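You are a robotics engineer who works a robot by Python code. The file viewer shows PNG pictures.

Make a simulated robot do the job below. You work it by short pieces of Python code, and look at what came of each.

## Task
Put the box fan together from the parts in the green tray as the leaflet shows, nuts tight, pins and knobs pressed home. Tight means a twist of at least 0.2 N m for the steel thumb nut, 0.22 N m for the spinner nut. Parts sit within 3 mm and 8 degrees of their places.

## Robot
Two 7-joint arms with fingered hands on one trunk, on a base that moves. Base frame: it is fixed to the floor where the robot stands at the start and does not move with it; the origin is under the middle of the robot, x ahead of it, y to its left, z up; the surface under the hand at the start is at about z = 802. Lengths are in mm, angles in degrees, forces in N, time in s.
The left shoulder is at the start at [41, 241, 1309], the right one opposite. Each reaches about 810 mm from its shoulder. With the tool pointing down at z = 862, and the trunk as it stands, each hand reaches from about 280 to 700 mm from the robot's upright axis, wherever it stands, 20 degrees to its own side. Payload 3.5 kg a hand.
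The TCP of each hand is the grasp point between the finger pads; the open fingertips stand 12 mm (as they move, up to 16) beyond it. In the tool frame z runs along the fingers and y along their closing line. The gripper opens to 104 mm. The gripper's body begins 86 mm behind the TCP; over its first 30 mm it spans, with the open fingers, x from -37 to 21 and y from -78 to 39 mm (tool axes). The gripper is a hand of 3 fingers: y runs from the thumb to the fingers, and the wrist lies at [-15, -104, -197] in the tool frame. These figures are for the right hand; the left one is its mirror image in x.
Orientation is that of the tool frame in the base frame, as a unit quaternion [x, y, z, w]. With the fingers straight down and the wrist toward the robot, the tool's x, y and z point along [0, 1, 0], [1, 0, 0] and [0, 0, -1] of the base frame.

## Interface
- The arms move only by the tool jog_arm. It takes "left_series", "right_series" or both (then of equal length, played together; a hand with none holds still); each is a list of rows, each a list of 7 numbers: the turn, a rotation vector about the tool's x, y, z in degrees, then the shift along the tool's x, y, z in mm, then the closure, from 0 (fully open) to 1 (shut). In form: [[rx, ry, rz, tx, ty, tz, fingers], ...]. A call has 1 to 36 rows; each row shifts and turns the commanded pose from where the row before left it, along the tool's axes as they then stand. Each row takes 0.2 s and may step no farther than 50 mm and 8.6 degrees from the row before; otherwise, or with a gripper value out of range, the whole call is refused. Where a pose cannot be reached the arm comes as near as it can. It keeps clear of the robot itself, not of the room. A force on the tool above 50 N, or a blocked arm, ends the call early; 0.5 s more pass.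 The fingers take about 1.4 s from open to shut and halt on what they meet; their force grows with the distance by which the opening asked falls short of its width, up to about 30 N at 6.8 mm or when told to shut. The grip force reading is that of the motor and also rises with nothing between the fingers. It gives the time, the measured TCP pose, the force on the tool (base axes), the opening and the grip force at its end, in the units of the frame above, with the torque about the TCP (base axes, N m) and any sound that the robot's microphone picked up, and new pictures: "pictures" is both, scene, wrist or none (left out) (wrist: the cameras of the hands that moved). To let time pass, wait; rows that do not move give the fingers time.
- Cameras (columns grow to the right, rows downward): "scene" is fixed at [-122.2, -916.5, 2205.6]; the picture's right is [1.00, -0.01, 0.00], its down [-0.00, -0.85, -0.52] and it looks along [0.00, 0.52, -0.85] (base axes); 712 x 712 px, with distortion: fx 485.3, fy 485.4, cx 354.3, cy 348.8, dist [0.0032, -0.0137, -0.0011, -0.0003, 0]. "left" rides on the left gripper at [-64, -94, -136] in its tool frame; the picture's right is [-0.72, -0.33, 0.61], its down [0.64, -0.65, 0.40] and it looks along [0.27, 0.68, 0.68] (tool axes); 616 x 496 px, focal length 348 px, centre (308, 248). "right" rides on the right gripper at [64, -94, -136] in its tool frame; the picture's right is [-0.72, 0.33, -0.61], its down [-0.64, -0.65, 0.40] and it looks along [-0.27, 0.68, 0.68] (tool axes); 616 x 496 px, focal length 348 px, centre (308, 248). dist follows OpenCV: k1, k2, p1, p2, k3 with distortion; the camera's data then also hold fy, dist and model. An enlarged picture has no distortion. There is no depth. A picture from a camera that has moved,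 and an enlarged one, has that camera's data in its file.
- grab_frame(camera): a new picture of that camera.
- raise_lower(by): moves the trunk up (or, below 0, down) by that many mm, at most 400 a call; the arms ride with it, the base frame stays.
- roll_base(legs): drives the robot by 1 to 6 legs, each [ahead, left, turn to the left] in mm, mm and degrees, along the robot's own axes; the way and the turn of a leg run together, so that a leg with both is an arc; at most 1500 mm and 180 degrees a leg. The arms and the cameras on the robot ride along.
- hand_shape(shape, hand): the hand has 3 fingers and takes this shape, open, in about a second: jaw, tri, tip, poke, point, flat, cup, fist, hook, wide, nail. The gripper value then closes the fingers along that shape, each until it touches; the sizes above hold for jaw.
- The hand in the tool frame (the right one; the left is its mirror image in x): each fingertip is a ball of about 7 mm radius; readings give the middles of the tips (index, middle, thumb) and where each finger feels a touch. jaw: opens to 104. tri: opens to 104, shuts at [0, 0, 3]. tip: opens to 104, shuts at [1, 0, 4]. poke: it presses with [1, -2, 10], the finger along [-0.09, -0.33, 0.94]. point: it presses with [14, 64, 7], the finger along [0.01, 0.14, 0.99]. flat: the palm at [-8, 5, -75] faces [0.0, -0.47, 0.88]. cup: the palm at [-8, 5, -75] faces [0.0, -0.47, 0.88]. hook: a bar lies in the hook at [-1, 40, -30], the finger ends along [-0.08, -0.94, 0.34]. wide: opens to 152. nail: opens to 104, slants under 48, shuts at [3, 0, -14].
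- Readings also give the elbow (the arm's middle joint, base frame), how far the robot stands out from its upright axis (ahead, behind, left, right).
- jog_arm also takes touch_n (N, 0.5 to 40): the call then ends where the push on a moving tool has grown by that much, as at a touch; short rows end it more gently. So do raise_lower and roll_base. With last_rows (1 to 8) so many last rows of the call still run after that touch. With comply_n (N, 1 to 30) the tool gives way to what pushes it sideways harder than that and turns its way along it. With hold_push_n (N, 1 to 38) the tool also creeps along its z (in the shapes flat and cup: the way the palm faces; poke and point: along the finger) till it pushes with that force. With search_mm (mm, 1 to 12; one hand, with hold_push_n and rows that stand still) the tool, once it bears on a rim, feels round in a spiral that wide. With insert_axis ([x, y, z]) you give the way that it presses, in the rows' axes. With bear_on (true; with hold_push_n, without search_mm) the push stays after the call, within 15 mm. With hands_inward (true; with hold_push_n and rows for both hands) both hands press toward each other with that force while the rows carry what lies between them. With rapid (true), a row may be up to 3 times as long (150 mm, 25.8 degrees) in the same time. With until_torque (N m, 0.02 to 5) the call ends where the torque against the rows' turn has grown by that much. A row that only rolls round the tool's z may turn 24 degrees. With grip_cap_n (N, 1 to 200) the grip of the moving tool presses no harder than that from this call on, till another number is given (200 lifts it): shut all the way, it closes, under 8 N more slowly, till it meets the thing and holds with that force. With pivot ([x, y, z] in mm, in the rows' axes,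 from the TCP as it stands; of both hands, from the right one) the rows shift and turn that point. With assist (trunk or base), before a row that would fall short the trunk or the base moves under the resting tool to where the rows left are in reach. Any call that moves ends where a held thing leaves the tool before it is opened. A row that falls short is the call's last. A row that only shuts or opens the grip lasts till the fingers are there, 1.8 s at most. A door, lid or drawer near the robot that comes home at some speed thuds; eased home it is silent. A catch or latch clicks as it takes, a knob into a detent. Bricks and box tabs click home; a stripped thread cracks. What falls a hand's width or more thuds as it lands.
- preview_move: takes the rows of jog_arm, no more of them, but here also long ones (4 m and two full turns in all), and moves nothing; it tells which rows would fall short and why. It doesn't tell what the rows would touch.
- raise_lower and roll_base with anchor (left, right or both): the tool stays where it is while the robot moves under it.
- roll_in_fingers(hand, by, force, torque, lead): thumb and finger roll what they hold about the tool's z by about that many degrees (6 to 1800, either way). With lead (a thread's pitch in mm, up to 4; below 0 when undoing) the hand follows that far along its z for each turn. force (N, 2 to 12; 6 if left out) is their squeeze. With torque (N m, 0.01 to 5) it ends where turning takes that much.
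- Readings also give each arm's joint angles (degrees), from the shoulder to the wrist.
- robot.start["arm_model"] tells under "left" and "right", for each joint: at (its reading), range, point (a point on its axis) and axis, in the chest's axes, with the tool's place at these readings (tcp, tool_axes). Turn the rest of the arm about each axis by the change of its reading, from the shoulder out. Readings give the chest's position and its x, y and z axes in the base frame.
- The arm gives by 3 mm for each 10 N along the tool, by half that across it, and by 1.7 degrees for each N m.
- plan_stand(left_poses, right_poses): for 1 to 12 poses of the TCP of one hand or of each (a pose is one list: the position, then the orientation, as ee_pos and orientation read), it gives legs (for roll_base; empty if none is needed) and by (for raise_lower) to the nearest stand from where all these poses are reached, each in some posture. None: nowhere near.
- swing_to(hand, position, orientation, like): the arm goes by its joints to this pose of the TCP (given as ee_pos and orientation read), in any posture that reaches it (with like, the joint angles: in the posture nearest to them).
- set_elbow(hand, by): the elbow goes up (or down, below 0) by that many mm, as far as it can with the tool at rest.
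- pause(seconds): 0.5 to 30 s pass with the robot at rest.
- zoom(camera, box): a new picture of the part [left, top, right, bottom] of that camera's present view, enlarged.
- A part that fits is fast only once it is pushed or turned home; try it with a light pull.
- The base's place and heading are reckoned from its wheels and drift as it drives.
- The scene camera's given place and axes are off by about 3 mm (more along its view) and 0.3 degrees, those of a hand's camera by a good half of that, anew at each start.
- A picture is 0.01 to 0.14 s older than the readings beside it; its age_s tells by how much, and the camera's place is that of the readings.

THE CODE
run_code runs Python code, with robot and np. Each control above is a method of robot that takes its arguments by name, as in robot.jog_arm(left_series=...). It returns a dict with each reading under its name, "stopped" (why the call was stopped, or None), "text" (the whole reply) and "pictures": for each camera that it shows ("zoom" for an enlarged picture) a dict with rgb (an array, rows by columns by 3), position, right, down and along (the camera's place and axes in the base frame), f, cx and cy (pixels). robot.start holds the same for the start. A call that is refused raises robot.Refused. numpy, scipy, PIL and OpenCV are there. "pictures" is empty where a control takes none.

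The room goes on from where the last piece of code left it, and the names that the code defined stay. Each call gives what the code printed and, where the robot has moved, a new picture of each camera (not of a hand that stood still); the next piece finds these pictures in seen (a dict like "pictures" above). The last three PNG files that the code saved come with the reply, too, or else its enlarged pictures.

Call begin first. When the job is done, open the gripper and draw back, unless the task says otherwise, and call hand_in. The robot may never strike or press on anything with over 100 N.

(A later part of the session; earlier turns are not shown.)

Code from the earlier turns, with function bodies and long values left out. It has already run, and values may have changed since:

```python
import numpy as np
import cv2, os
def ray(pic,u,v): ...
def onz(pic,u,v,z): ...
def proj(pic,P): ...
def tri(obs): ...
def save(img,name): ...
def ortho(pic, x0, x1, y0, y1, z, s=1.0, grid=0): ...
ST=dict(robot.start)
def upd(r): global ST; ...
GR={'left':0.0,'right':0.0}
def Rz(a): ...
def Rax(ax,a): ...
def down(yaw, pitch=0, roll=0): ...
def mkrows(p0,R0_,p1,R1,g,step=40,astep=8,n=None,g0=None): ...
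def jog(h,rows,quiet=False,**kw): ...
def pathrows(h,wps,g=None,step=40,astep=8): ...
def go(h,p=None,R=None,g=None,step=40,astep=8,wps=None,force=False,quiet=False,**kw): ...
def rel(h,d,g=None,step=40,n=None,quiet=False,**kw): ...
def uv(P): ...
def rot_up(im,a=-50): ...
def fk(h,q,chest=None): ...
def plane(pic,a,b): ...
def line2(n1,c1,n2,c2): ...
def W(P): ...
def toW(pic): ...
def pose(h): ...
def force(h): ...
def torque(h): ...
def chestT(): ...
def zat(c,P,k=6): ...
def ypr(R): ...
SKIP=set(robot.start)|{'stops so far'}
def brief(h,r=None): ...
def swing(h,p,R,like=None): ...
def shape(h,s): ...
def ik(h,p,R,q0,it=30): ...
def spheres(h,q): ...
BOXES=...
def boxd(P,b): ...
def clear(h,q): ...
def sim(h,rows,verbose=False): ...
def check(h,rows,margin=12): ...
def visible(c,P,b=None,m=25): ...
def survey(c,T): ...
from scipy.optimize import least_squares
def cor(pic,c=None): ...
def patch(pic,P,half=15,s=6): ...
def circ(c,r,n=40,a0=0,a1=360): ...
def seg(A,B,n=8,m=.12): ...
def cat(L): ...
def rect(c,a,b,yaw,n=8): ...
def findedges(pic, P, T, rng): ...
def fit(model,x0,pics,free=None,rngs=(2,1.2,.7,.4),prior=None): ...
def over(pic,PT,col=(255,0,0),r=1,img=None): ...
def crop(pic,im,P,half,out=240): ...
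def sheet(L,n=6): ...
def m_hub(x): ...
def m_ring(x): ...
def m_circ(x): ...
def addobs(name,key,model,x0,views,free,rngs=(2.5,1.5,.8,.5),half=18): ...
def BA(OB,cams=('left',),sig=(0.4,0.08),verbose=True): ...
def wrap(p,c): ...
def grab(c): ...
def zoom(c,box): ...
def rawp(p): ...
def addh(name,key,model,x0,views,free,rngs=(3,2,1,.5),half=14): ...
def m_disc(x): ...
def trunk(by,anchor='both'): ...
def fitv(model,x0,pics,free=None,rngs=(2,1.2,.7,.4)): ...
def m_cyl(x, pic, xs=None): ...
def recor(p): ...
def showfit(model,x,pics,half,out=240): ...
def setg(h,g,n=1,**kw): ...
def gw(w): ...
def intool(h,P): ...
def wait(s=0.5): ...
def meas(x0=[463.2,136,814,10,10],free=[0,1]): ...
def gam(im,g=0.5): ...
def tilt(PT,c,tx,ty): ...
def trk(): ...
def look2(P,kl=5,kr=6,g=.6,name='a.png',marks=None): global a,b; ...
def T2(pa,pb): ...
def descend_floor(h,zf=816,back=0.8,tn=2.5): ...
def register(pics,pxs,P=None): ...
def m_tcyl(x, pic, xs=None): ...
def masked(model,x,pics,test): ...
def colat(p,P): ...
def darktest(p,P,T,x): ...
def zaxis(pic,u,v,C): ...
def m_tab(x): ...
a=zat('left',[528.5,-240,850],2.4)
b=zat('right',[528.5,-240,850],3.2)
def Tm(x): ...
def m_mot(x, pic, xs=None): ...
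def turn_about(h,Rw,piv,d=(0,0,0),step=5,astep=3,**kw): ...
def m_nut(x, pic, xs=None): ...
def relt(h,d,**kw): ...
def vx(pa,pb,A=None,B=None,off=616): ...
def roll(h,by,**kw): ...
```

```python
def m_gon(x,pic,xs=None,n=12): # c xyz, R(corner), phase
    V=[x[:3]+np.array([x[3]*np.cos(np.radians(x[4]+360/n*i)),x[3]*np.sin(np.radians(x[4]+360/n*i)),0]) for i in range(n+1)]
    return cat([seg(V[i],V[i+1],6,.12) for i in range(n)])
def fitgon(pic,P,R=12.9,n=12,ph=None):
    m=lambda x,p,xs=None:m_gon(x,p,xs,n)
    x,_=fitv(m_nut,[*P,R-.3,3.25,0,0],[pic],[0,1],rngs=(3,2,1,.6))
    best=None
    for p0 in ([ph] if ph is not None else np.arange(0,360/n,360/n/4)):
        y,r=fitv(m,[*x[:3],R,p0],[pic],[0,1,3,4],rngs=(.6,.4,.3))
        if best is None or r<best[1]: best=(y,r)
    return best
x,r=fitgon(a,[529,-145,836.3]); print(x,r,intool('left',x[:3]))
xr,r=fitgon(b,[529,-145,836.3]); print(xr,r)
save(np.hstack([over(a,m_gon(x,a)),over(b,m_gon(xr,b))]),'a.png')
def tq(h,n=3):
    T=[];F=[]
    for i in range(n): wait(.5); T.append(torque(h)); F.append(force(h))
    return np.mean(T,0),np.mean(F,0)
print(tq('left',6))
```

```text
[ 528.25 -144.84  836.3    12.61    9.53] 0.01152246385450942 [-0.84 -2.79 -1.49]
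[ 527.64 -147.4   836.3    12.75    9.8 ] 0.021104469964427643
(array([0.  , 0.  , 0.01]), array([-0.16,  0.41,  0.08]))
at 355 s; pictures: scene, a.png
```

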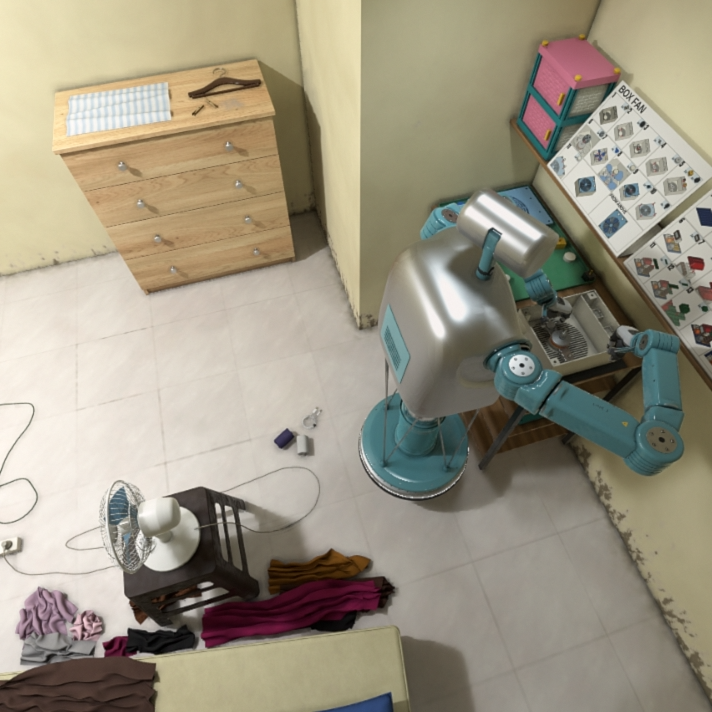

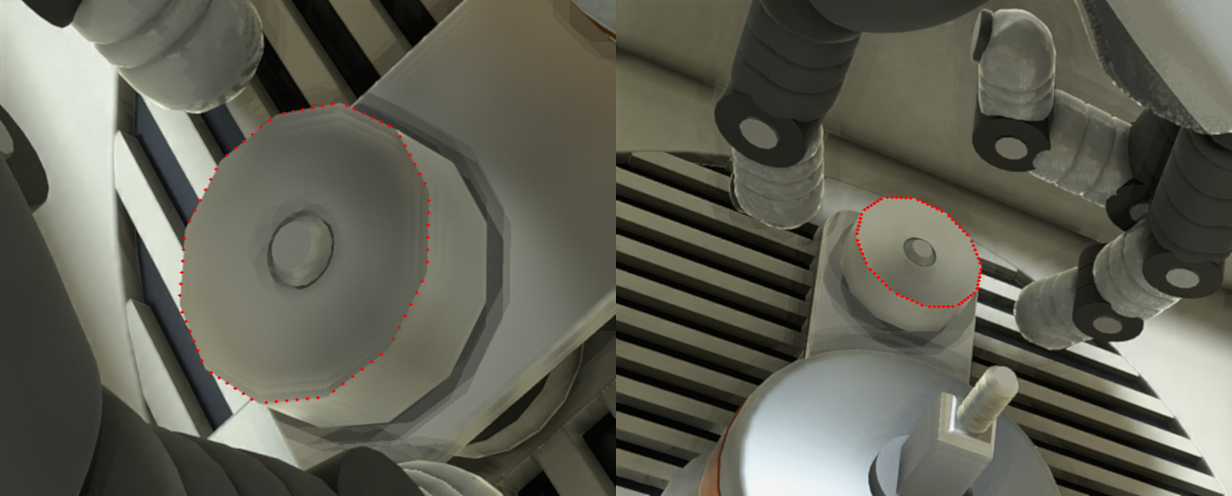

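```python
def nutphase(P,ph,R=12.75,cam='right'):
    pic=zat(cam,P,6); m=lambda x,p,xs=None:m_gon(x,p,xs,12)
    best=None
    for dp in (0,-4,-8,-12,4):
        y,r=fitv(m,[*P,R,ph+dp],[pic],[0,1,4],rngs=(.8,.5,.3))
        if best is None or r<best[1]: best=(y,r)
    return best[0],best[1]
def twist(h,piv,P,ph,Tmax=0.27,step=3,maxdeg=40,R=12.75,track=True):
    tot=0;log=[]
    while tot<maxdeg:
        p,Rr=pose(h); off=np.array(piv,float)
        r=jog(h,[[0,0,float(step),0,0,0,GR[h]]],quiet=True,pivot=[float(v) for v in off]); tot+=step
        T,F=tq(h,3); Tz=T[2]-np.cross(Rr.apply(off)/1000,F)[2]
        if track: y,res=nutphase(P,ph,R); ph=y[4]; P=y[:3]
        else: res=0
        print(f'turn {tot} Tz {Tz:.3f} F {F.round(1)} phase {ph:.1f} ({res:.2f}) w {ST[h+"_grip_width"]} gf {ST[h+"_grip_force"]}',r['stopped'] or '',{k:v for k,v in r.items() if 'sound' in k or 'heard' in k})
        log.append(Tz)
        if Tz>=Tmax or r['stopped']: break
        if Tz>Tmax-0.05: step=min(step,2)
    return ph,log
turn_about('left',Rz(30),x[:3],astep=8,quiet=True); relt('left',[-0.8,-1.0,0],quiet=True)
setg('left',1.0,1,grip_cap_n=25); wait(.5); brief('left'); print(tq('left'))
ph,log=twist('left',[0,-1.8,0],xr[:3],xr[4],maxdeg=45)
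look2([529,-145,835],6,6,1.0)
```

```text
w 14.6 gf 25.0 tips [[-1.8, 12.7, 3.8], [8.2, -4.3, -52.3], [-1.4, -18.7, 2.6]] {'left_mean force': [0.14, 0.52, 0.93], 'left_touch': [[-1.7, 10.4, 4.4], None, [-0.5, -13.9, 3.3]], 'right_mean force': [0.21, 0.19, -0.22]}
left t=358.9 p=[ 529.55 -142.8   835.3 ] ypr=[24.71  0.19 -0.42] F=[0.3 1.5 1.9] T=[ 0.05 -0.1   0.06] w=13.9 gf=25.6 elb=[ 401.  102. 1080.]
(array([ 0.02, -0.09,  0.05]), array([0.98, 1.97, 1.9 ]))
turn 3 Tz 0.111 F [0.1 3.  1.3] phase 8.5 (0.03) w 13.9 gf 24.7  {}
turn 6 Tz 0.104 F [0.8 2.9 0.3] phase 8.5 (0.02) w 13.6 gf 25.0  {}
turn 9 Tz 0.120 F [1.6 6.3 1.7] phase 8.3 (0.07) w 12.6 gf 24.9  {}
turn 12 Tz -0.014 F [-1.3  8.9  2. ] phase 5.6 (0.05) w 12.6 gf 25.1  {}
turn 15 Tz -0.046 F [-2.1  9.1  1.9] phase -10.8 (0.04) w 12.5 gf 25.2  {}
turn 18 Tz -0.050 F [-2.1  9.1  2.2] phase -26.4 (0.06) w 13.0 gf 24.7  {}
turn 21 Tz 0.007 F [-0.1  9.5  2.4] phase -27.7 (0.06) w 13.1 gf 25.0  {}
turn 24 Tz 0.028 F [1.1 1.1 0.7] phase -25.0 (0.06) w 0.0 gf 13.0  {}
left t=377.5 p=[ 528.43 -143.1   834.2 ] ypr=[ 0.83 -0.    0.  ] F=[-0.3  1.   0.5] T=[-0.02  0.03  0.01] w=0.0 gf=17.6 elb=[ 400.  142. 1101.]
  STOPPED: stopped in row 1 (left hand): the held thing left the tool; the commanded pose is now the measured one
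  stopped in row 1 (left hand): the held thing left the tool; the commanded pose is now the measured one
turn 27 Tz 0.031 F [1.  0.7 0. ] phase -48.1 (0.13) w 0.0 gf 24.4 stopped in row 1 (left hand): the held thing left the tool; the commanded pose is now the measured one {}
at 379 s; pictures: scene, left, a.png
```

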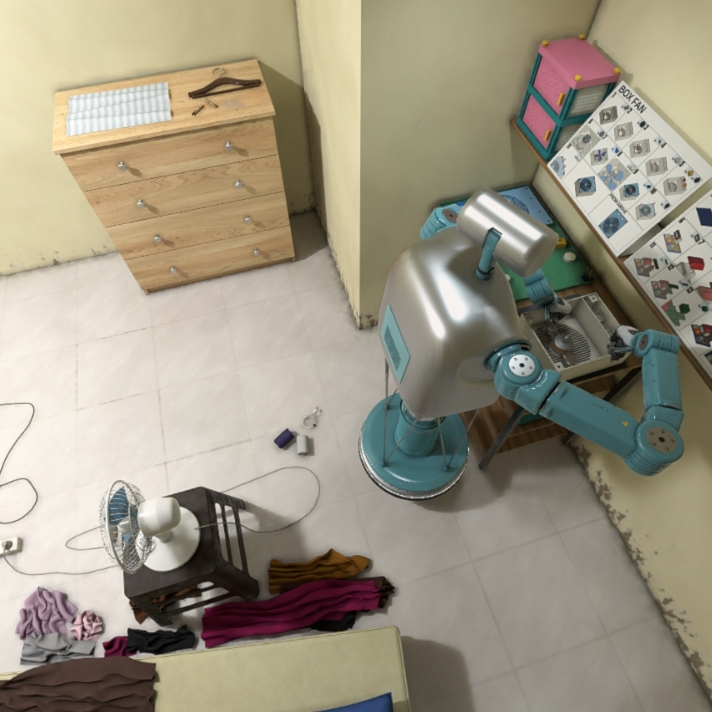

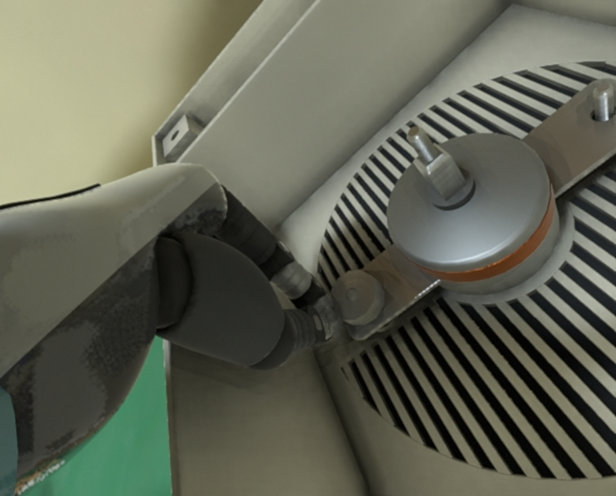

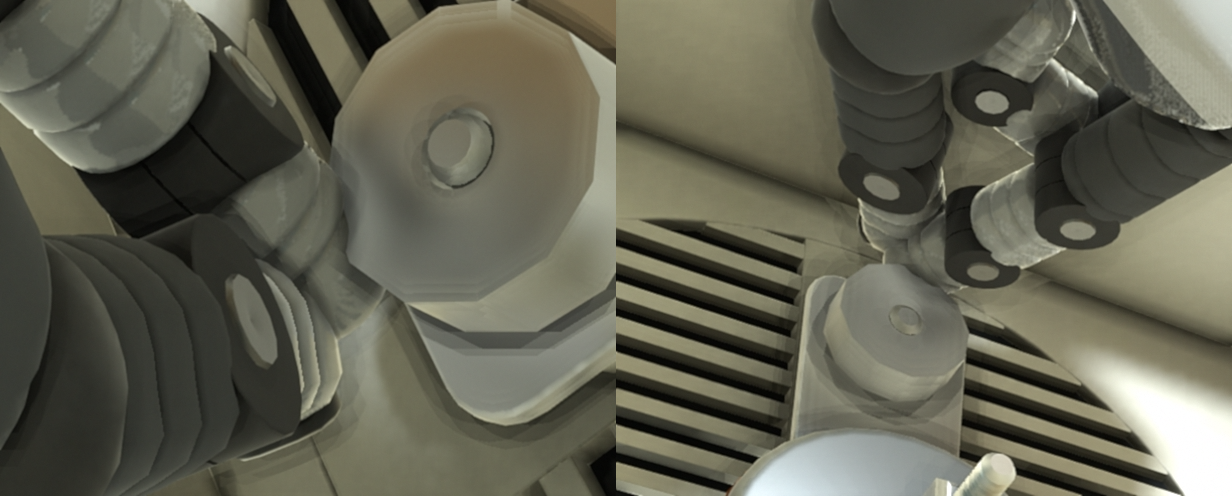

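```python
rel('left',[0,3,25],step=6,quiet=True); setg('left',0.6,1,grip_cap_n=12)
go('left',wps=[([528,-145,930],down(0)),([535,-100,940],down(-10,-8))]); wait(.6)
HH={'FL':[147.7,97.7,896.7],'FR':[147.7,-97.7,896.7],'NL':[-97.7,97.7,896.7],'NR':[-97.7,-97.7,896.7]}
HS=np.array([528.6,-208.9,-0.25])
def H(P,hs=None):
    hs=HS if hs is None else hs
    P=np.array(P,float); return Rz(hs[2]).apply(P)+[hs[0],hs[1],0]
bz=zoom('right',[30,10,360,300]); lz=grab('left')
save(np.hstack([ortho(bz,390,730,-360,-80,896.7,2.5,20),ortho(lz,390,730,-360,-80,896.7,2.5,20)]),'a.png')
```

```text
w 39.6 gf 0.0 tips [[0.3, 27.5, 4.5], [8.3, -3.9, -46.9], [0.3, -28.8, 3.3]] {'left_mean force': [-0.2, 0.06, -0.1], 'right_mean force': [0.13, 0.14, 0.26]}
left t=383.0 p=[537.3  -98.72 939.1 ] ypr=[-10.05  -7.78   0.24] F=[ 0.4  0.1 -0.2] T=[-0.02  0.02 -0.02] w=39.9 gf=0.0 elb=[ 390.  199. 1174.]
at 384 s; pictures: scene, left, a.png
```

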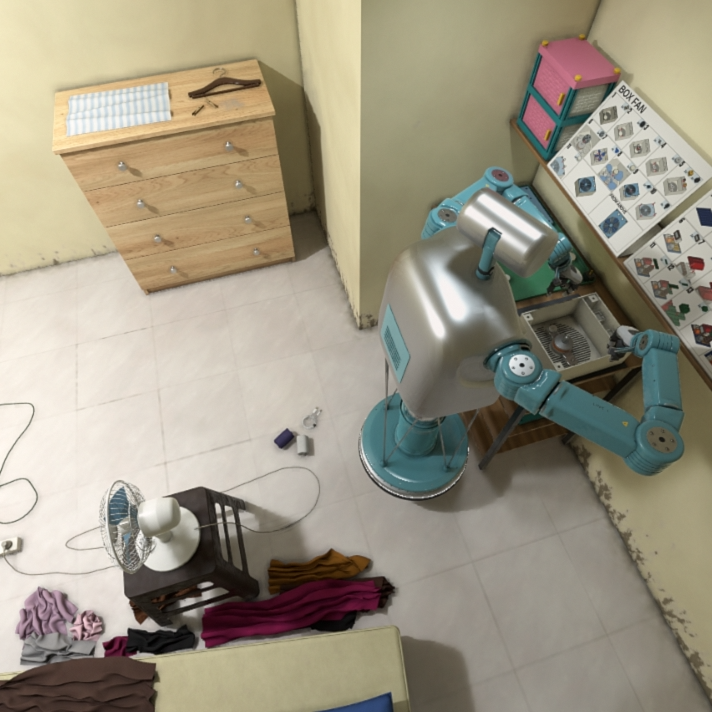

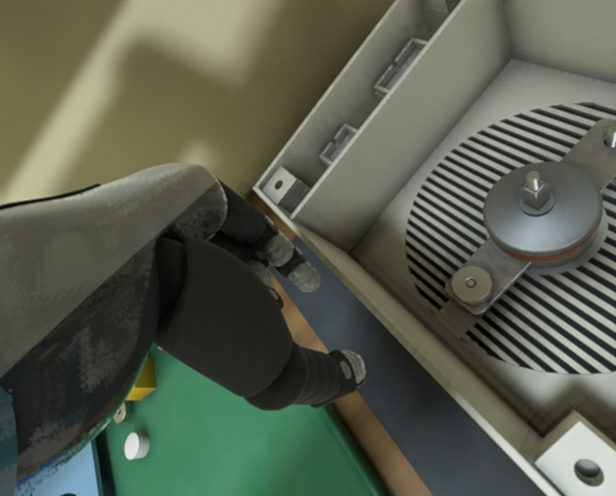

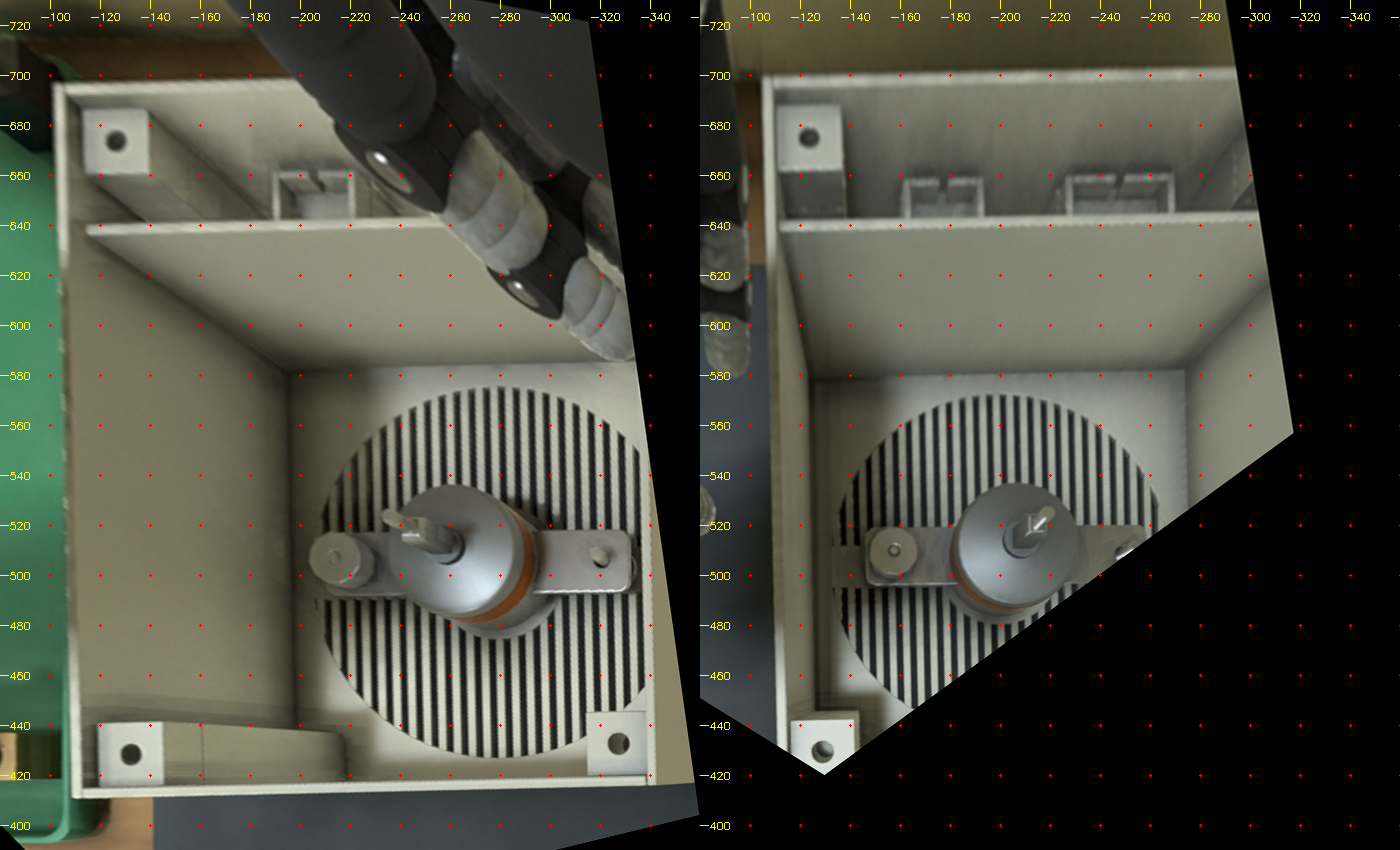

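```python
HS=np.array([529.3,-225.0,1.35]); BOXES['housing']=([410,-346,800],[704,-104,900])
shape('left','tri'); setg('left',0.62,2)
NL=H([0,64,836.3]); NRr=H([0,-64,836.3]); print(NL,NRr)
go('left',[NL[0],NL[1],930],down(15)); go('left',[NL[0],NL[1],860],down(15),step=15); wait(.6)
a=zat('left',NL,5); x,r=fitgon(a,NL,12.7); print(x,r,intool('left',x[:3]))
d=x[:3]-pose('left')[0]; rel('left',[d[0],d[1],837.5-pose('left')[0][2]],step=3,touch_n=3); wait(.6)
look2(NL,5,6,1.0); x,r=fitgon(a,x[:3],12.7); print(x,r,intool('left',x[:3])); xr,r=fitgon(b,NL+[0,-2,0],12.7); print(xr,r)
save(np.hstack([over(a,m_gon(x,a)),over(b,m_gon(xr,b))]),'a.png')
```

```text
left t=384.5 p=[537.27 -98.82 939.1 ] ypr=[-9.89 -7.78  0.25] F=[0.2 0.4 0.1] T=[0.02 0.   0.  ] w=100.2 gf=0.1 elb=[ 390.  198. 1169.]
[[-8.0, 55.7, 4.0], [9.5, 54.4, 4.8], [-0.1, -59.2, 1.6]]
w 36.9 gf 0.1 tips [[-8.9, 27.6, 3.8], [8.4, 26.6, 3.6], [-0.2, -27.0, 3.9]] {'left_mean force': [0.09, -0.19, 0.1], 'right_mean force': [0.14, 0.01, -0.06]}
[ 527.79 -161.02  836.3 ] [ 530.81 -288.98  836.3 ]
left t=388.0 p=[ 526.79 -161.15  930.  ] ypr=[14.92 -0.04 -0.16] F=[ 0.1 -0.1  0.2] T=[ 0.    0.01 -0.02] w=38.4 gf=0.1 elb=[ 424.  105. 1146.]
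left t=389.5 p=[ 527.15 -162.08  861.1 ] ypr=[15.18 -0.2  -0.11] F=[-0.4 -0.4 -1.1] T=[ 0.03 -0.02  0.06] w=38.4 gf=0.1 elb=[ 415.  100. 1110.]
[ 527.21 -162.15  836.3    12.67   10.62] 0.030047437573002732 [-0.13  0.3  25.  ]
left t=392.1 p=[ 526.56 -161.6   837.  ] ypr=[15.18 -0.2  -0.11] F=[ 1.   0.1 -0.8] T=[ 0.01 -0.    0.03] w=38.4 gf=0.1 elb=[ 408.   99. 1099.]
[ 526.9  -162.31  836.3    12.72    9.93] 0.02132568808721341 [-0.69  0.2   0.8 ]
[ 526.53 -164.46  836.3    12.78   10.45] 0.026719959330423655
at 393 s; pictures: scene, left, a.png
```

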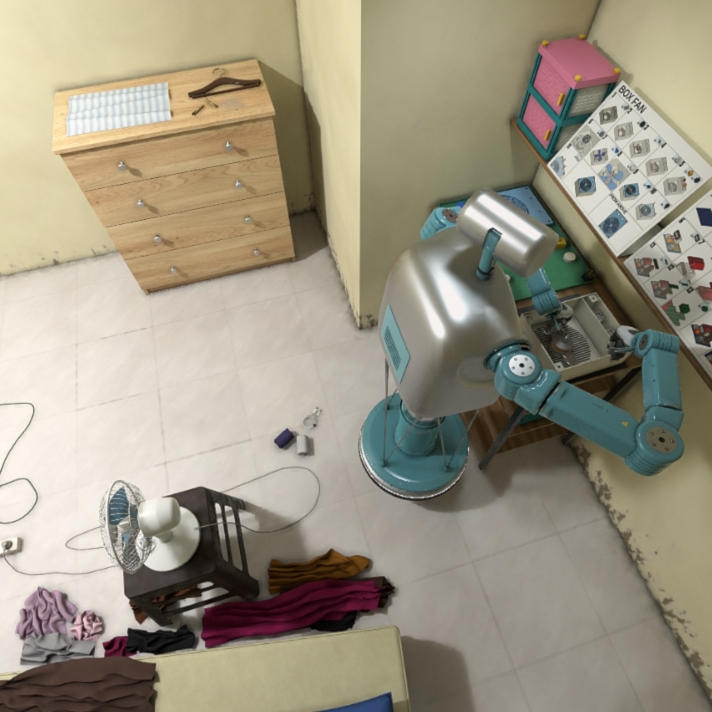

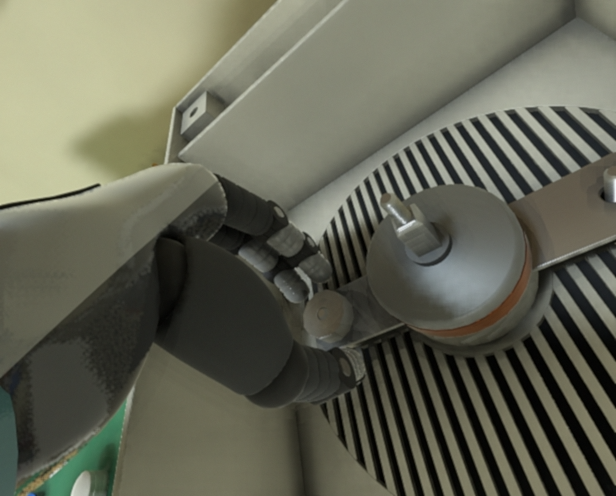

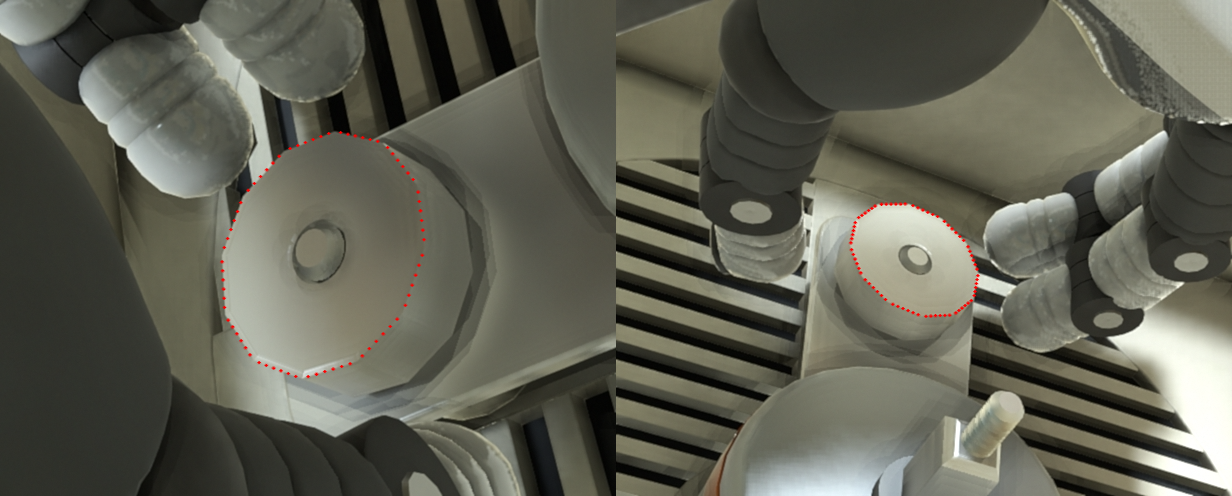

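```python
def twist(h,piv,P,ph,Tmax=0.27,step=3,maxdeg=40,R=12.75,track=True,Fmax=6,gain=0.25):
    tot=0;log=[]; T,F=tq(h,2); off=np.array(piv,float)
    while tot<maxdeg:
        p,Rr=pose(h); f=Rr.inv().apply(F); sh=np.clip(gain*f,-1,1); sh[2]=0
        if np.linalg.norm(F[:2])<1.2: sh[:]=0
        st=step if np.linalg.norm(F[:2])<3.5 else 0
        r=jog(h,[[0,0,float(st),*map(float,sh),GR[h]]],quiet=True,pivot=[float(v) for v in off]); tot+=max(st,1)
        T,F=tq(h,3); Tz=T[2]-np.cross(Rr.apply(off)/1000,F)[2]
        if track: y,res=nutphase(P,ph,R); ph=y[4]; P=y[:3]
        else: res=0
        print(f'turn {st} yaw {ypr(pose(h)[1])[0]:.1f} Tz {Tz:.3f} F {F.round(1)} phase {ph:.1f} ({res:.2f}) at {np.round(P[:2],1)} w {ST[h+"_grip_width"]} gf {ST[h+"_grip_force"]}',r['stopped'] or '',{k:v for k,v in r.items() if k not in SKIP and 'mean force' not in k and 'touch' not in k and 'joints allow' not in k})
        log.append(Tz)
        if Tz>=Tmax or r['stopped'] or np.linalg.norm(F[:2])>Fmax: break
        if Tz>Tmax-0.05: step=min(step,2)
    return ph,log,P
relt('left',[-0.5,0.8,0],quiet=True)
setg('left',1.0,1,grip_cap_n=20); wait(.5); brief('left')
ph,log,Pc=twist('left',[0,-1,0],xr[:3],xr[4],maxdeg=42)
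look2(NL,5,6,1.0)
```

```text
w 16.0 gf 20.0 tips [[-9.1, 14.2, 3.9], [10.3, 15.2, 4.0], [-2.0, -16.7, 3.3]] {'left_mean force': [1.23, 0.14, 0.19], 'left_touch': [[-7.6, 10.8, 4.0], [8.3, 10.0, 3.8], [0.0, -12.1, 2.5]], 'right_mean force': [-0.2, -0.13, 0.03]}
left t=395.2 p=[ 528.09 -163.5   836.3 ] ypr=[15.18 -0.04 -0.16] F=[2.  0.1 0.5] T=[-0.02 -0.05  0.02] w=15.9 gf=20.1 elb=[ 410.   98. 1098.]
turn 3 yaw 12.4 Tz 0.090 F [-0.6  0.2 -0.3] phase 9.8 (0.02) at [ 526.6 -164.4] w 15.3 gf 20.5  {}
turn 3 yaw 9.4 Tz 0.137 F [-0.   0.6  0.2] phase 7.4 (0.04) at [ 526.5 -164.4] w 15.2 gf 20.0  {}
turn 3 yaw 6.3 Tz 0.115 F [-0.5 -2.2 -0.3] phase 3.1 (0.04) at [ 526.5 -164.4] w 15.1 gf 21.1  {}
turn 3 yaw 3.2 Tz 0.129 F [-0.5 -0.9 -0.6] phase 0.5 (0.03) at [ 526.5 -164.4] w 15.1 gf 19.8  {}
turn 3 yaw 0.4 Tz 0.159 F [ 0.1 -0.5  0.2] phase -4.3 (0.02) at [ 526.5 -164.5] w 14.7 gf 20.0  {}
turn 3 yaw -2.9 Tz 0.147 F [0.1 0.6 0.3] phase -7.0 (0.03) at [ 526.4 -164.4] w 14.8 gf 20.2  {}
turn 3 yaw -5.6 Tz 0.153 F [ 0.2  0.  -0.2] phase -7.8 (0.03) at [ 526.5 -164.4] w 14.6 gf 20.0  {}
turn 3 yaw -8.5 Tz 0.170 F [ 0.3  0.4 -0.7] phase -9.7 (0.04) at [ 526.4 -164.4] w 14.6 gf 20.3  {}
turn 3 yaw -11.8 Tz 0.157 F [ 0.   0.7 -0. ] phase -12.2 (0.03) at [ 526.5 -164.4] w 14.8 gf 19.9  {}
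turn 3 yaw -14.5 Tz 0.165 F [ 0.5  1.5 -0.7] phase -14.4 (0.02) at [ 526.6 -164.3] w 14.8 gf 20.3  {}
turn 3 yaw -17.8 Tz 0.190 F [-0.7 -0.2 -1. ] phase -19.0 (0.04) at [ 526.6 -164.4] w 14.4 gf 19.4  {}
turn 3 yaw -20.6 Tz 0.197 F [-0.9  0.6 -0.7] phase -21.8 (0.04) at [ 526.5 -164.5] w 14.7 gf 20.3  {}
turn 3 yaw -23.5 Tz 0.196 F [-0.3 -0.8 -0.5] phase -25.2 (0.04) at [ 526.6 -164.5] w 15.1 gf 19.7  {}
turn 3 yaw -26.7 Tz 0.184 F [-0.3  0.5 -0.3] phase -24.6 (0.03) at [ 526.6 -164.4] w 14.9 gf 19.8  {}
at 426 s; pictures: scene, left, a.png
```

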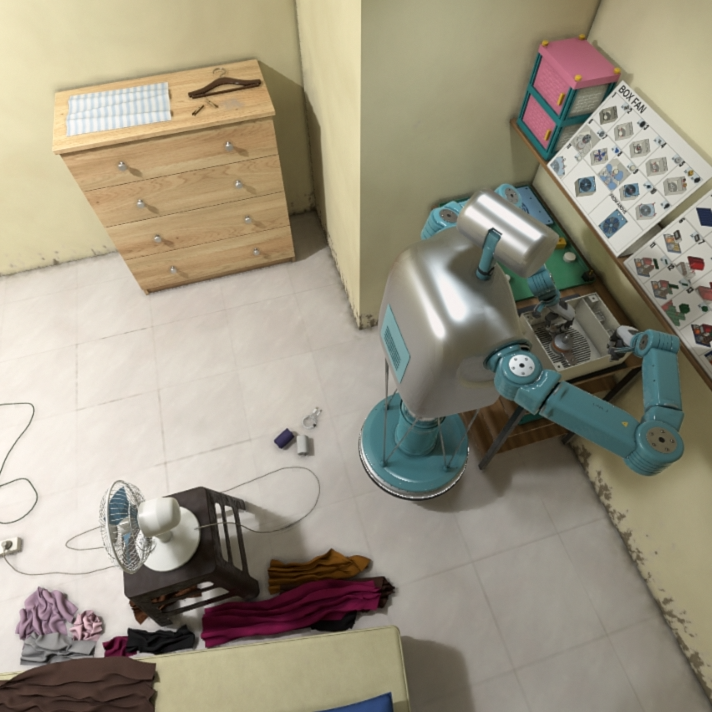

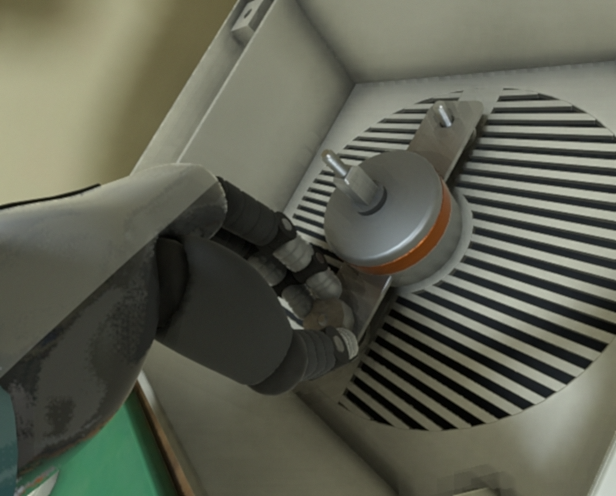

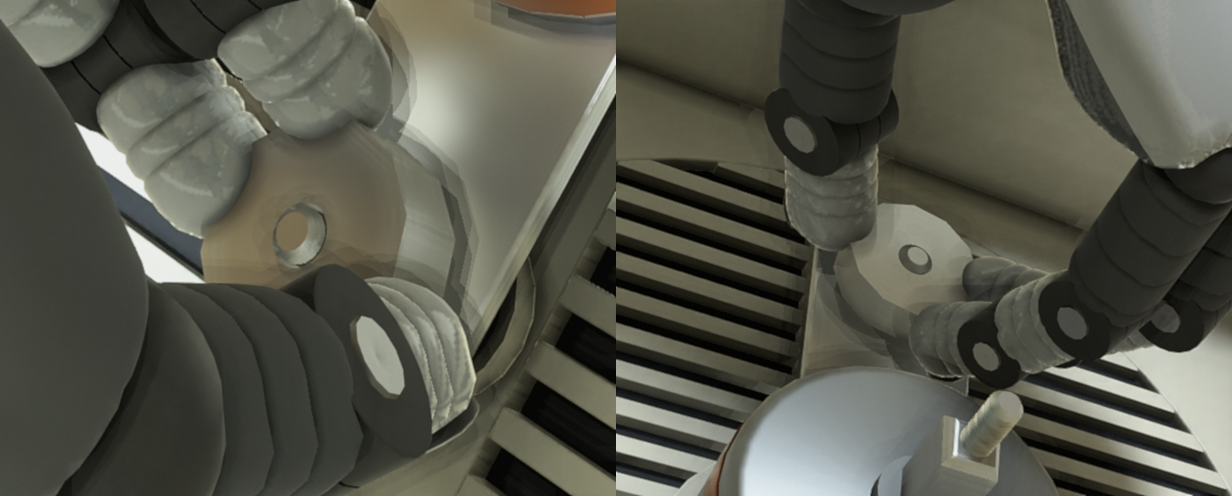

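```python
def regrip(h,back,gopen,cap=20,piv=(0,-1,0)):
    setg(h,gopen,1)
    n=int(np.ceil(abs(back)/8)); jog(h,[[0,0,-back/n,0,0,0,GR[h]]]*n,quiet=True,pivot=[float(v) for v in piv])
    setg(h,1.0,1,grip_cap_n=cap); wait(.5); brief(h)
regrip('left',42,0.64,22)
y,_=nutphase(Pc,ph); print(y)
ph,log,Pc=twist('left',[0,-1,0],y[:3],y[4],maxdeg=45,Tmax=0.275)
print(tq('left',8))
```

```text
w 36.4 gf 0.0 tips [[-8.5, 26.3, 4.7], [8.7, 26.4, 4.6], [-0.1, -26.7, 2.5]] {'left_mean force': [-0.2, 0.12, -1.19], 'right_mean force': [0.11, -0.33, -0.1]}
w 17.2 gf 14.9 tips [[-8.1, 15.1, 3.6], [9.5, 15.2, 4.4], [-0.3, -17.9, 3.5]] {'left_mean force': [0.33, 0.34, 0.13], 'left_touch': [[-7.3, 11.0, 3.3], [5.7, 11.7, 3.9], [-1.0, -12.2, 2.5]], 'right_mean force': [-0.28, -0.11, -0.05]}
left t=430.6 p=[ 527.68 -162.75  837.  ] ypr=[14.77 -0.31  0.09] F=[-0.1 -0.6 -0.6] T=[-0.04 -0.03 -0.05] w=16.3 gf=15.3 elb=[ 412.  100. 1098.]
[ 526.63 -164.38  836.3    12.75  -23.54]
turn 3 yaw 12.2 Tz 0.008 F [-0.2  1.6  0.5] phase -23.7 (0.03) at [ 526.6 -164.5] w 14.5 gf 22.4  {}
turn 3 yaw 8.9 Tz 0.013 F [-0.1  0.1 -0.2] phase -24.0 (0.04) at [ 526.6 -164.5] w 14.4 gf 21.8  {}
turn 3 yaw 6.2 Tz 0.068 F [-0.4  1.6 -0.4] phase -23.8 (0.03) at [ 526.6 -164.5] w 14.5 gf 21.9  {}
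turn 3 yaw 3.4 Tz 0.096 F [-0.3  2.3 -0.3] phase -24.4 (0.03) at [ 526.6 -164.5] w 14.4 gf 22.2  {}
turn 3 yaw 0.4 Tz 0.138 F [-0.   1.5  0.5] phase -25.4 (0.03) at [ 526.6 -164.5] w 13.8 gf 22.5  {}
turn 3 yaw -2.6 Tz 0.186 F [0.1 2.2 0.1] phase -24.6 (0.03) at [ 526.6 -164.5] w 13.8 gf 21.6  {}
turn 3 yaw -6.0 Tz 0.161 F [-1.1 -2.4  0.2] phase -24.7 (0.04) at [ 526.5 -164.5] w 14.1 gf 22.2  {}
turn 3 yaw -8.9 Tz 0.220 F [-2.8  0.1  0.2] phase -25.0 (0.04) at [ 526.7 -164.4] w 14.0 gf 22.0  {}
turn 3 yaw -11.5 Tz 0.215 F [0.  2.1 0.5] phase -27.6 (0.04) at [ 526.7 -164.6] w 14.0 gf 21.9  {}
turn 3 yaw -14.5 Tz 0.191 F [2.5 1.  0.6] phase -28.6 (0.04) at [ 526.6 -164.5] w 14.5 gf 22.1  {}
turn 3 yaw -17.5 Tz 0.217 F [ 0.8 -0.2  2.8] phase -30.5 (0.03) at [ 526.6 -164.6] w 14.6 gf 21.7  {}
turn 3 yaw -20.5 Tz 0.255 F [0.7 1.1 3.3] phase -34.4 (0.03) at [ 526.6 -164.6] w 14.6 gf 21.7  {}
turn 2 yaw -22.3 Tz 0.242 F [2.6 0.8 2.6] phase -38.4 (0.04) at [ 526.6 -164.6] w 15.2 gf 21.9  {}
turn 2 yaw -24.3 Tz 0.278 F [1.1 1.4 3.1] phase -40.0 (0.03) at [ 526.5 -164.6] w 15.0 gf 21.9  {}
(array([ 0.11, -0.04,  0.17]), array([1.21, 1.45, 3.64]))
at 465 s; pictures: scene, left, 988_zoom.png, 994_zoom.png, 1000_zoom.png
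```

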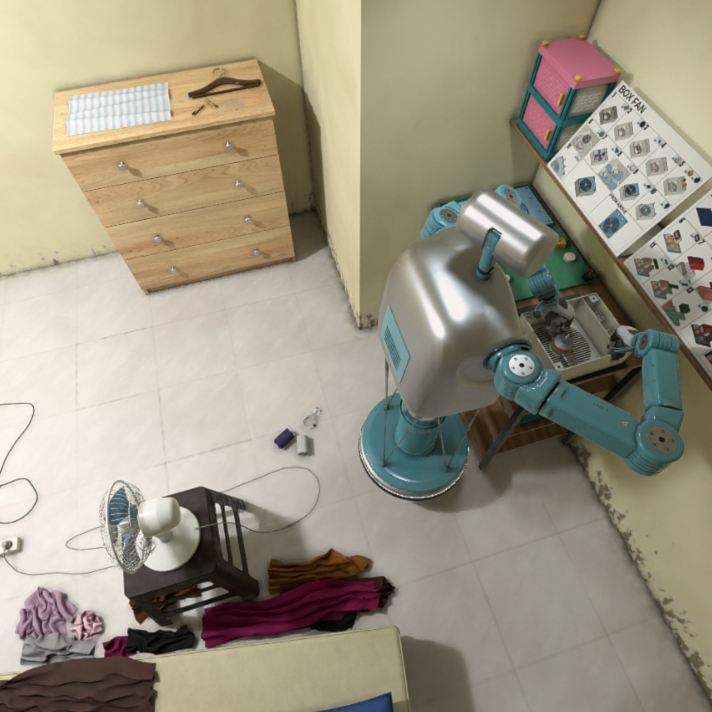

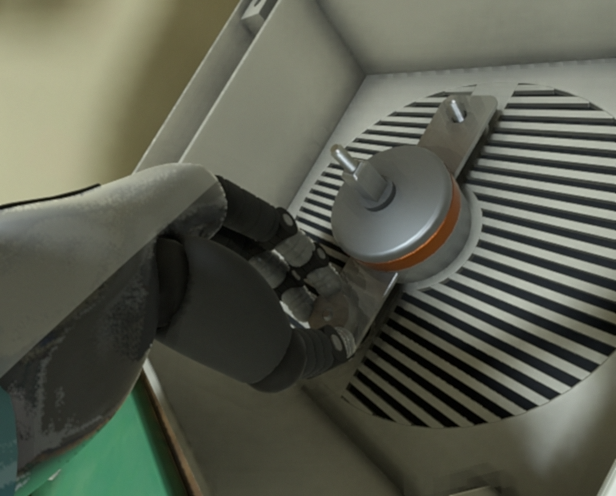

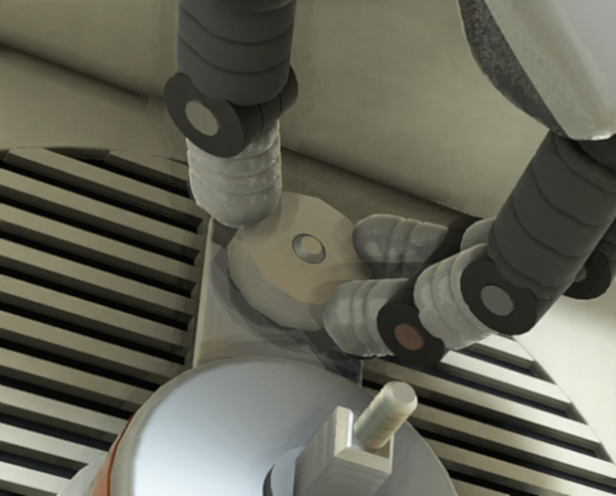

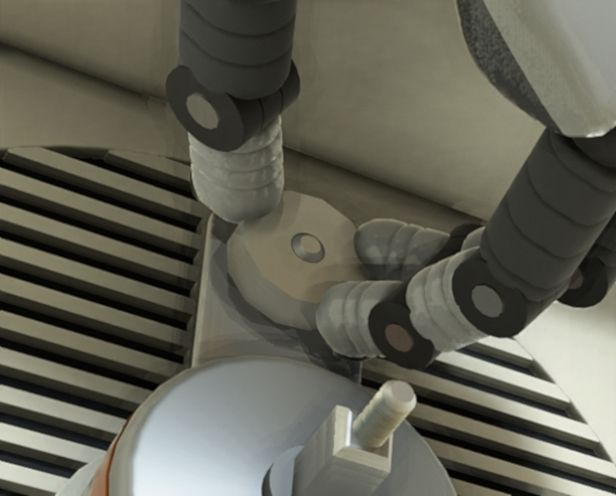

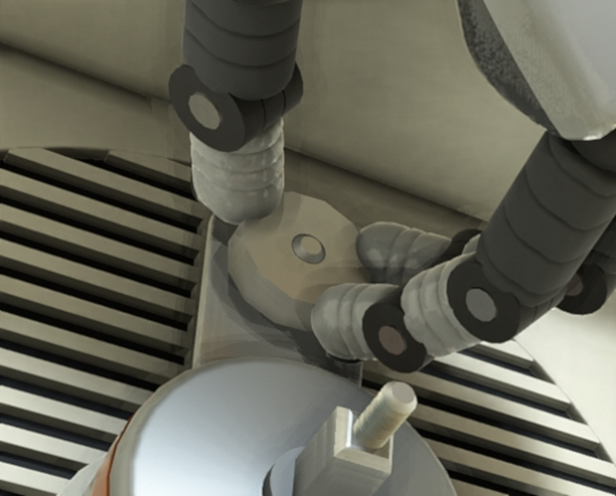

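```python
setg('left',0.64,1); rel('left',[0,0,-0.8],quiet=True)
jog('left',[[0,0,-7,0,0,0,GR['left']]]*5,quiet=True,pivot=[0,-1,0]); wait(.5)
a=zat('left',NL,5); x,r=fitgon(a,[527,-162,836.3],12.7); print(x,r,intool('left',x[:3]))
e=intool('left',x[:3])-[0,-1,0]; relt('left',[e[0],e[1],0],quiet=True)
setg('left',1.0,2,grip_cap_n=24); wait(.5); brief('left')
y,_=nutphase(Pc,ph); print(y)
ph,log,Pc=twist('left',[0,-1,0],y[:3],y[4],maxdeg=36,Tmax=0.285)
look2(NL,5,6,1.0)
```

```text
w 36.8 gf 0.0 tips [[-9.8, 26.5, 4.7], [9.1, 26.3, 4.1], [-0.6, -26.7, 2.9]] {'left_mean force': [0.07, 0.09, 0.52], 'right_mean force': [-0.1, 0.03, -0.1]}
[ 527.8  -162.21  836.3    12.76   20.26] 0.017545052030918343 [-2.59 -2.08  0.61]
w 18.5 gf 14.5 tips [[-8.4, 14.2, 4.7], [8.7, 14.9, 3.4], [-1.3, -17.8, 3.3]] {'left_mean force': [0.16, 0.38, 0.2], 'left_touch': [[-6.9, 8.8, 3.9], [6.5, 10.3, 4.3], [0.5, -13.2, 3.9]], 'right_mean force': [0.04, 0.04, 0.19]}
left t=471.6 p=[ 529.15 -162.34  834.3 ] ypr=[10.09 -0.1  -0.06] F=[ 1.5 -0.4  0. ] T=[0.01 0.01 0.01] w=17.0 gf=16.5 elb=[ 408.  106. 1098.]
[ 526.47 -164.49  836.3    12.75  -39.42]
turn 3 yaw 7.3 Tz 0.065 F [ 1.2 -1.4 -0.4] phase -39.5 (0.05) at [ 526.5 -164.6] w 15.3 gf 23.9  {}
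turn 3 yaw 4.4 Tz 0.138 F [ 0.3 -1.5  0.3] phase -39.9 (0.04) at [ 526.5 -164.6] w 15.1 gf 23.9  {}
turn 3 yaw 1.2 Tz 0.115 F [-0.5  2.  -0.3] phase -39.8 (0.03) at [ 526.5 -164.6] w 14.3 gf 24.0  {}
turn 3 yaw -1.8 Tz -0.038 F [-0.   5.3  0. ] phase -39.0 (0.05) at [ 526.5 -164.6] w 14.2 gf 24.3  {}
turn 0 yaw -2.0 Tz -0.148 F [ 0.   5.4 -0.1] phase -38.2 (0.04) at [ 526.5 -164.6] w 14.3 gf 24.1  {}
turn 0 yaw -2.2 Tz -0.196 F [-0.1  4.2  0.1] phase -38.5 (0.04) at [ 526.5 -164.7] w 14.2 gf 24.1  {}
turn 0 yaw -2.2 Tz -0.206 F [-0.3  4.4  0. ] phase -37.4 (0.03) at [ 526.5 -164.7] w 14.2 gf 24.1  {}
turn 0 yaw -2.4 Tz -0.131 F [0.8 2.7 0.6] phase -37.2 (0.04) at [ 526.5 -164.8] w 13.8 gf 23.8  {}
turn 3 yaw -4.7 Tz 0.068 F [-0.7  4.7  0.3] phase -38.2 (0.04) at [ 526.4 -164.9] w 13.5 gf 23.8  {}
turn 0 yaw -4.6 Tz 0.137 F [-0.5  4.   0.6] phase -38.4 (0.03) at [ 526.5 -164.9] w 12.8 gf 23.8  {}
turn 0 yaw -4.7 Tz 0.052 F [-0.5  2.  -0.3] phase -38.4 (0.03) at [ 526.5 -164.9] w 13.2 gf 24.2  {}
turn 3 yaw -8.1 Tz 0.087 F [-1.2 -2.6 -0.1] phase -38.8 (0.03) at [ 526.5 -164.9] w 13.9 gf 24.0  {}
turn 3 yaw -10.8 Tz 0.093 F [ 1.4 -0.2  0.8] phase -38.5 (0.06) at [ 525.9 -165.8] w 8.3 gf 18.1  {}
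left t=499.9 p=[ 530.34 -157.48  839.2 ] ypr=[-10.81   0.08  -0.08] F=[ 2.9 -0.6  2.1] T=[ 0.01 -0.04  0.02] w=3.2 gf=16.8 elb=[ 401.  143. 1119.]
  STOPPED: stopped in row 1 (left hand): the held thing left the tool; the commanded pose is now the measured one
  stopped in row 1 (left hand): the held thing left the tool; the commanded pose is now the measured one
turn 3 yaw -10.9 Tz 0.000 F [ 2.8 -0.5  2.1] phase -37.7 (0.08) at [ 526.2 -165.2] w 0.0 gf 17.3 stopped in row 1 (left hand): the held thing left the tool; the commanded pose is now the measured one {'stopped in row 1 (left hand)': 'the held thing left the tool; the commanded pose is now the measured one'}
at 501 s; pictures: scene, left, a.png
```

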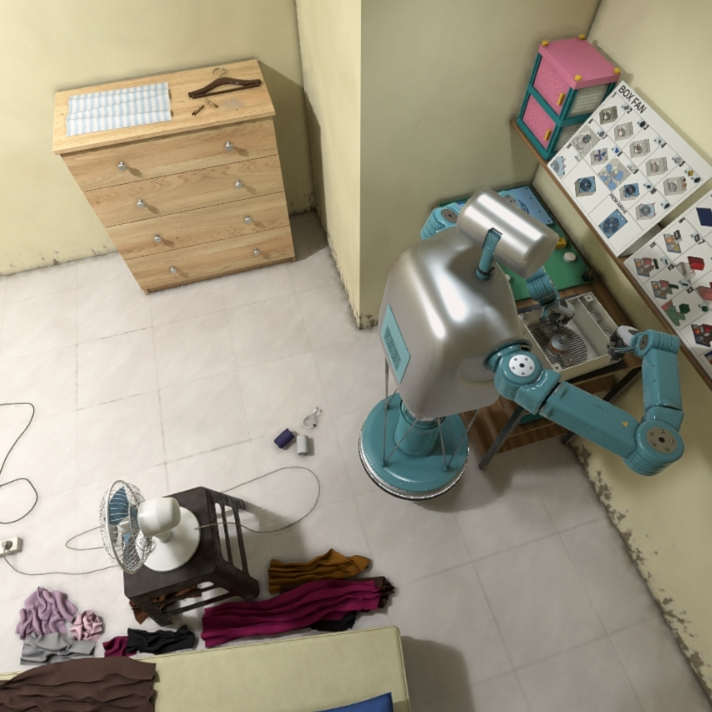

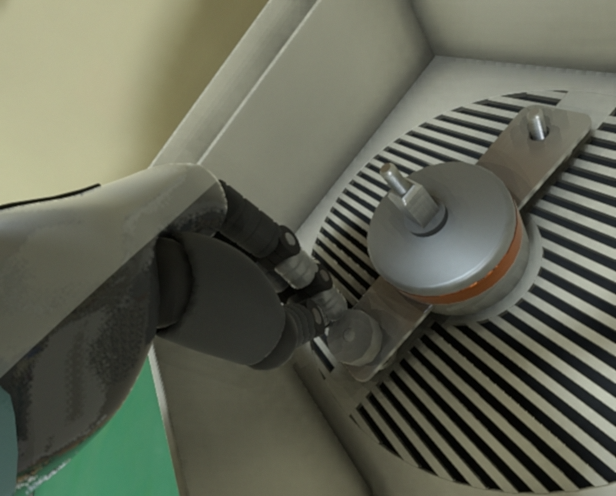

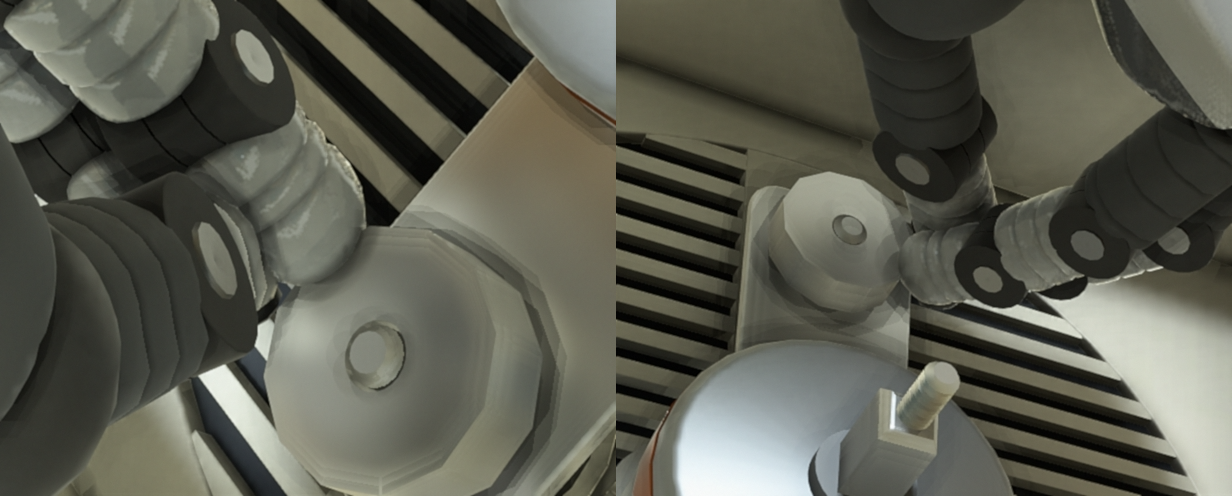

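```python
rel('left',[2,1,25],step=6,quiet=True); setg('left',0.6,1,grip_cap_n=12)
go('left',wps=[([528,-150,930],down(-10)),([535,-100,940],down(-10,-8))]); wait(.6)
def findhole(cam,P,rng=22,r=4.35):
    pic=zat(cam,P,3.5 if cam=='left' else 5); s=4; im=cv2.cvtColor(patch(pic,P,rng+9,s),cv2.COLOR_RGB2GRAY).astype(np.float32)
    T=np.full((18*s,18*s),200,np.float32); cv2.circle(T,(9*s,9*s),int(r*s),60,-1)
    m=cv2.matchTemplate(im,T,cv2.TM_CCOEFF_NORMED); j,i=np.unravel_index(m.argmax(),m.shape)
    Q=np.array([P[0]+rng-j/s,P[1]+rng-i/s,P[2]]); x,res=fit(m_circ,[*Q,r],[pic],[0,1],(1.2,.8,.5)); return x[:3],float(m.max()),res
def findH(cam,keys,rng=22):
    A=[];B=[]
    for k in keys:
        P=H(HH[k])
        if not visible(cam,P,m=12): continue
        Q,sc,res=findhole(cam,P,rng); print(cam,k,Q,round(sc,2),round(res,2))
        if sc>0.7: A.append(HH[k]);B.append(Q)
    o=least_squares(lambda hs:(H(A,hs)-np.array(B))[:,:2].ravel(),HS); print(cam,o.x,np.abs(o.fun).max().round(2)); return o.x
hr=findH('right',['FL','NL','NR']); hl=findH('left',['FL','NL'])
save(ortho(zoom('right',[30,10,360,300]),380,730,-360,-80,896.7,2,20),'a.png')
```

```text
w 39.5 gf 0.0 tips [[-9.1, 27.1, 4.3], [9.2, 26.8, 4.3], [0.3, -28.9, 2.6]] {'left_mean force': [0.11, 0.06, 0.01], 'right_mean force': [0.38, 0.35, -0.02]}
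left t=505.3 p=[536.24 -99.15 939.2 ] ypr=[-10.08  -7.97  -0.24] F=[-0.3  0.4  0.1] T=[-0.01  0.01  0.  ] w=40.1 gf=0.0 elb=[ 389.  199. 1185.]
right FL [ 659.2  -120.77  896.7 ] 0.96 0.09
right NL [ 414.32 -134.25  896.7 ] 0.96 0.02
right NR [ 424.72 -328.99  896.7 ] 0.93 0.05
right [ 517.05 -226.33    3.1 ] 0.2
left FL [ 661.36 -117.63  896.7 ] 0.55 0.04
left NL [ 440.08 -130.26  896.7 ] 0.54 0.03
Traceback (most recent call last):
  File "code84", line 16, in <module>
    hr=findH('right',['FL','NL','NR']); hl=findH('left',['FL','NL'])
                                           ~~~~~^^^^^^^^^^^^^^^^^^^^
  File "code84", line 15, in findH
    o=least_squares(lambda hs:(H(A,hs)-np.array(B))[:,:2].ravel(),HS); print(cam,o.x,np.abs(o.fun).max().round(2)); return o.x
  File "code84", line 15, in <lambda>
    o=least_squares(lambda hs:(H(A,hs)-np.array(B))[:,:2].ravel(),HS); print(cam,o.x,np.abs(o.fun).max().round(2)); return o.x
                               ~^^^^^^
  File "code79", line 7, in H
    P=np.array(P,float); return Rz(hs[2]).apply(P)+[hs[0],hs[1],0]
                                ~~~~~~~~~~~~~~~^^^
ValueError: Expected input of shape (3,) or (P, 3), got (0,).
at 506 s; pictures: scene, left, 1125_zoom.png, 1128_zoom.png, 1131_zoom.png
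```

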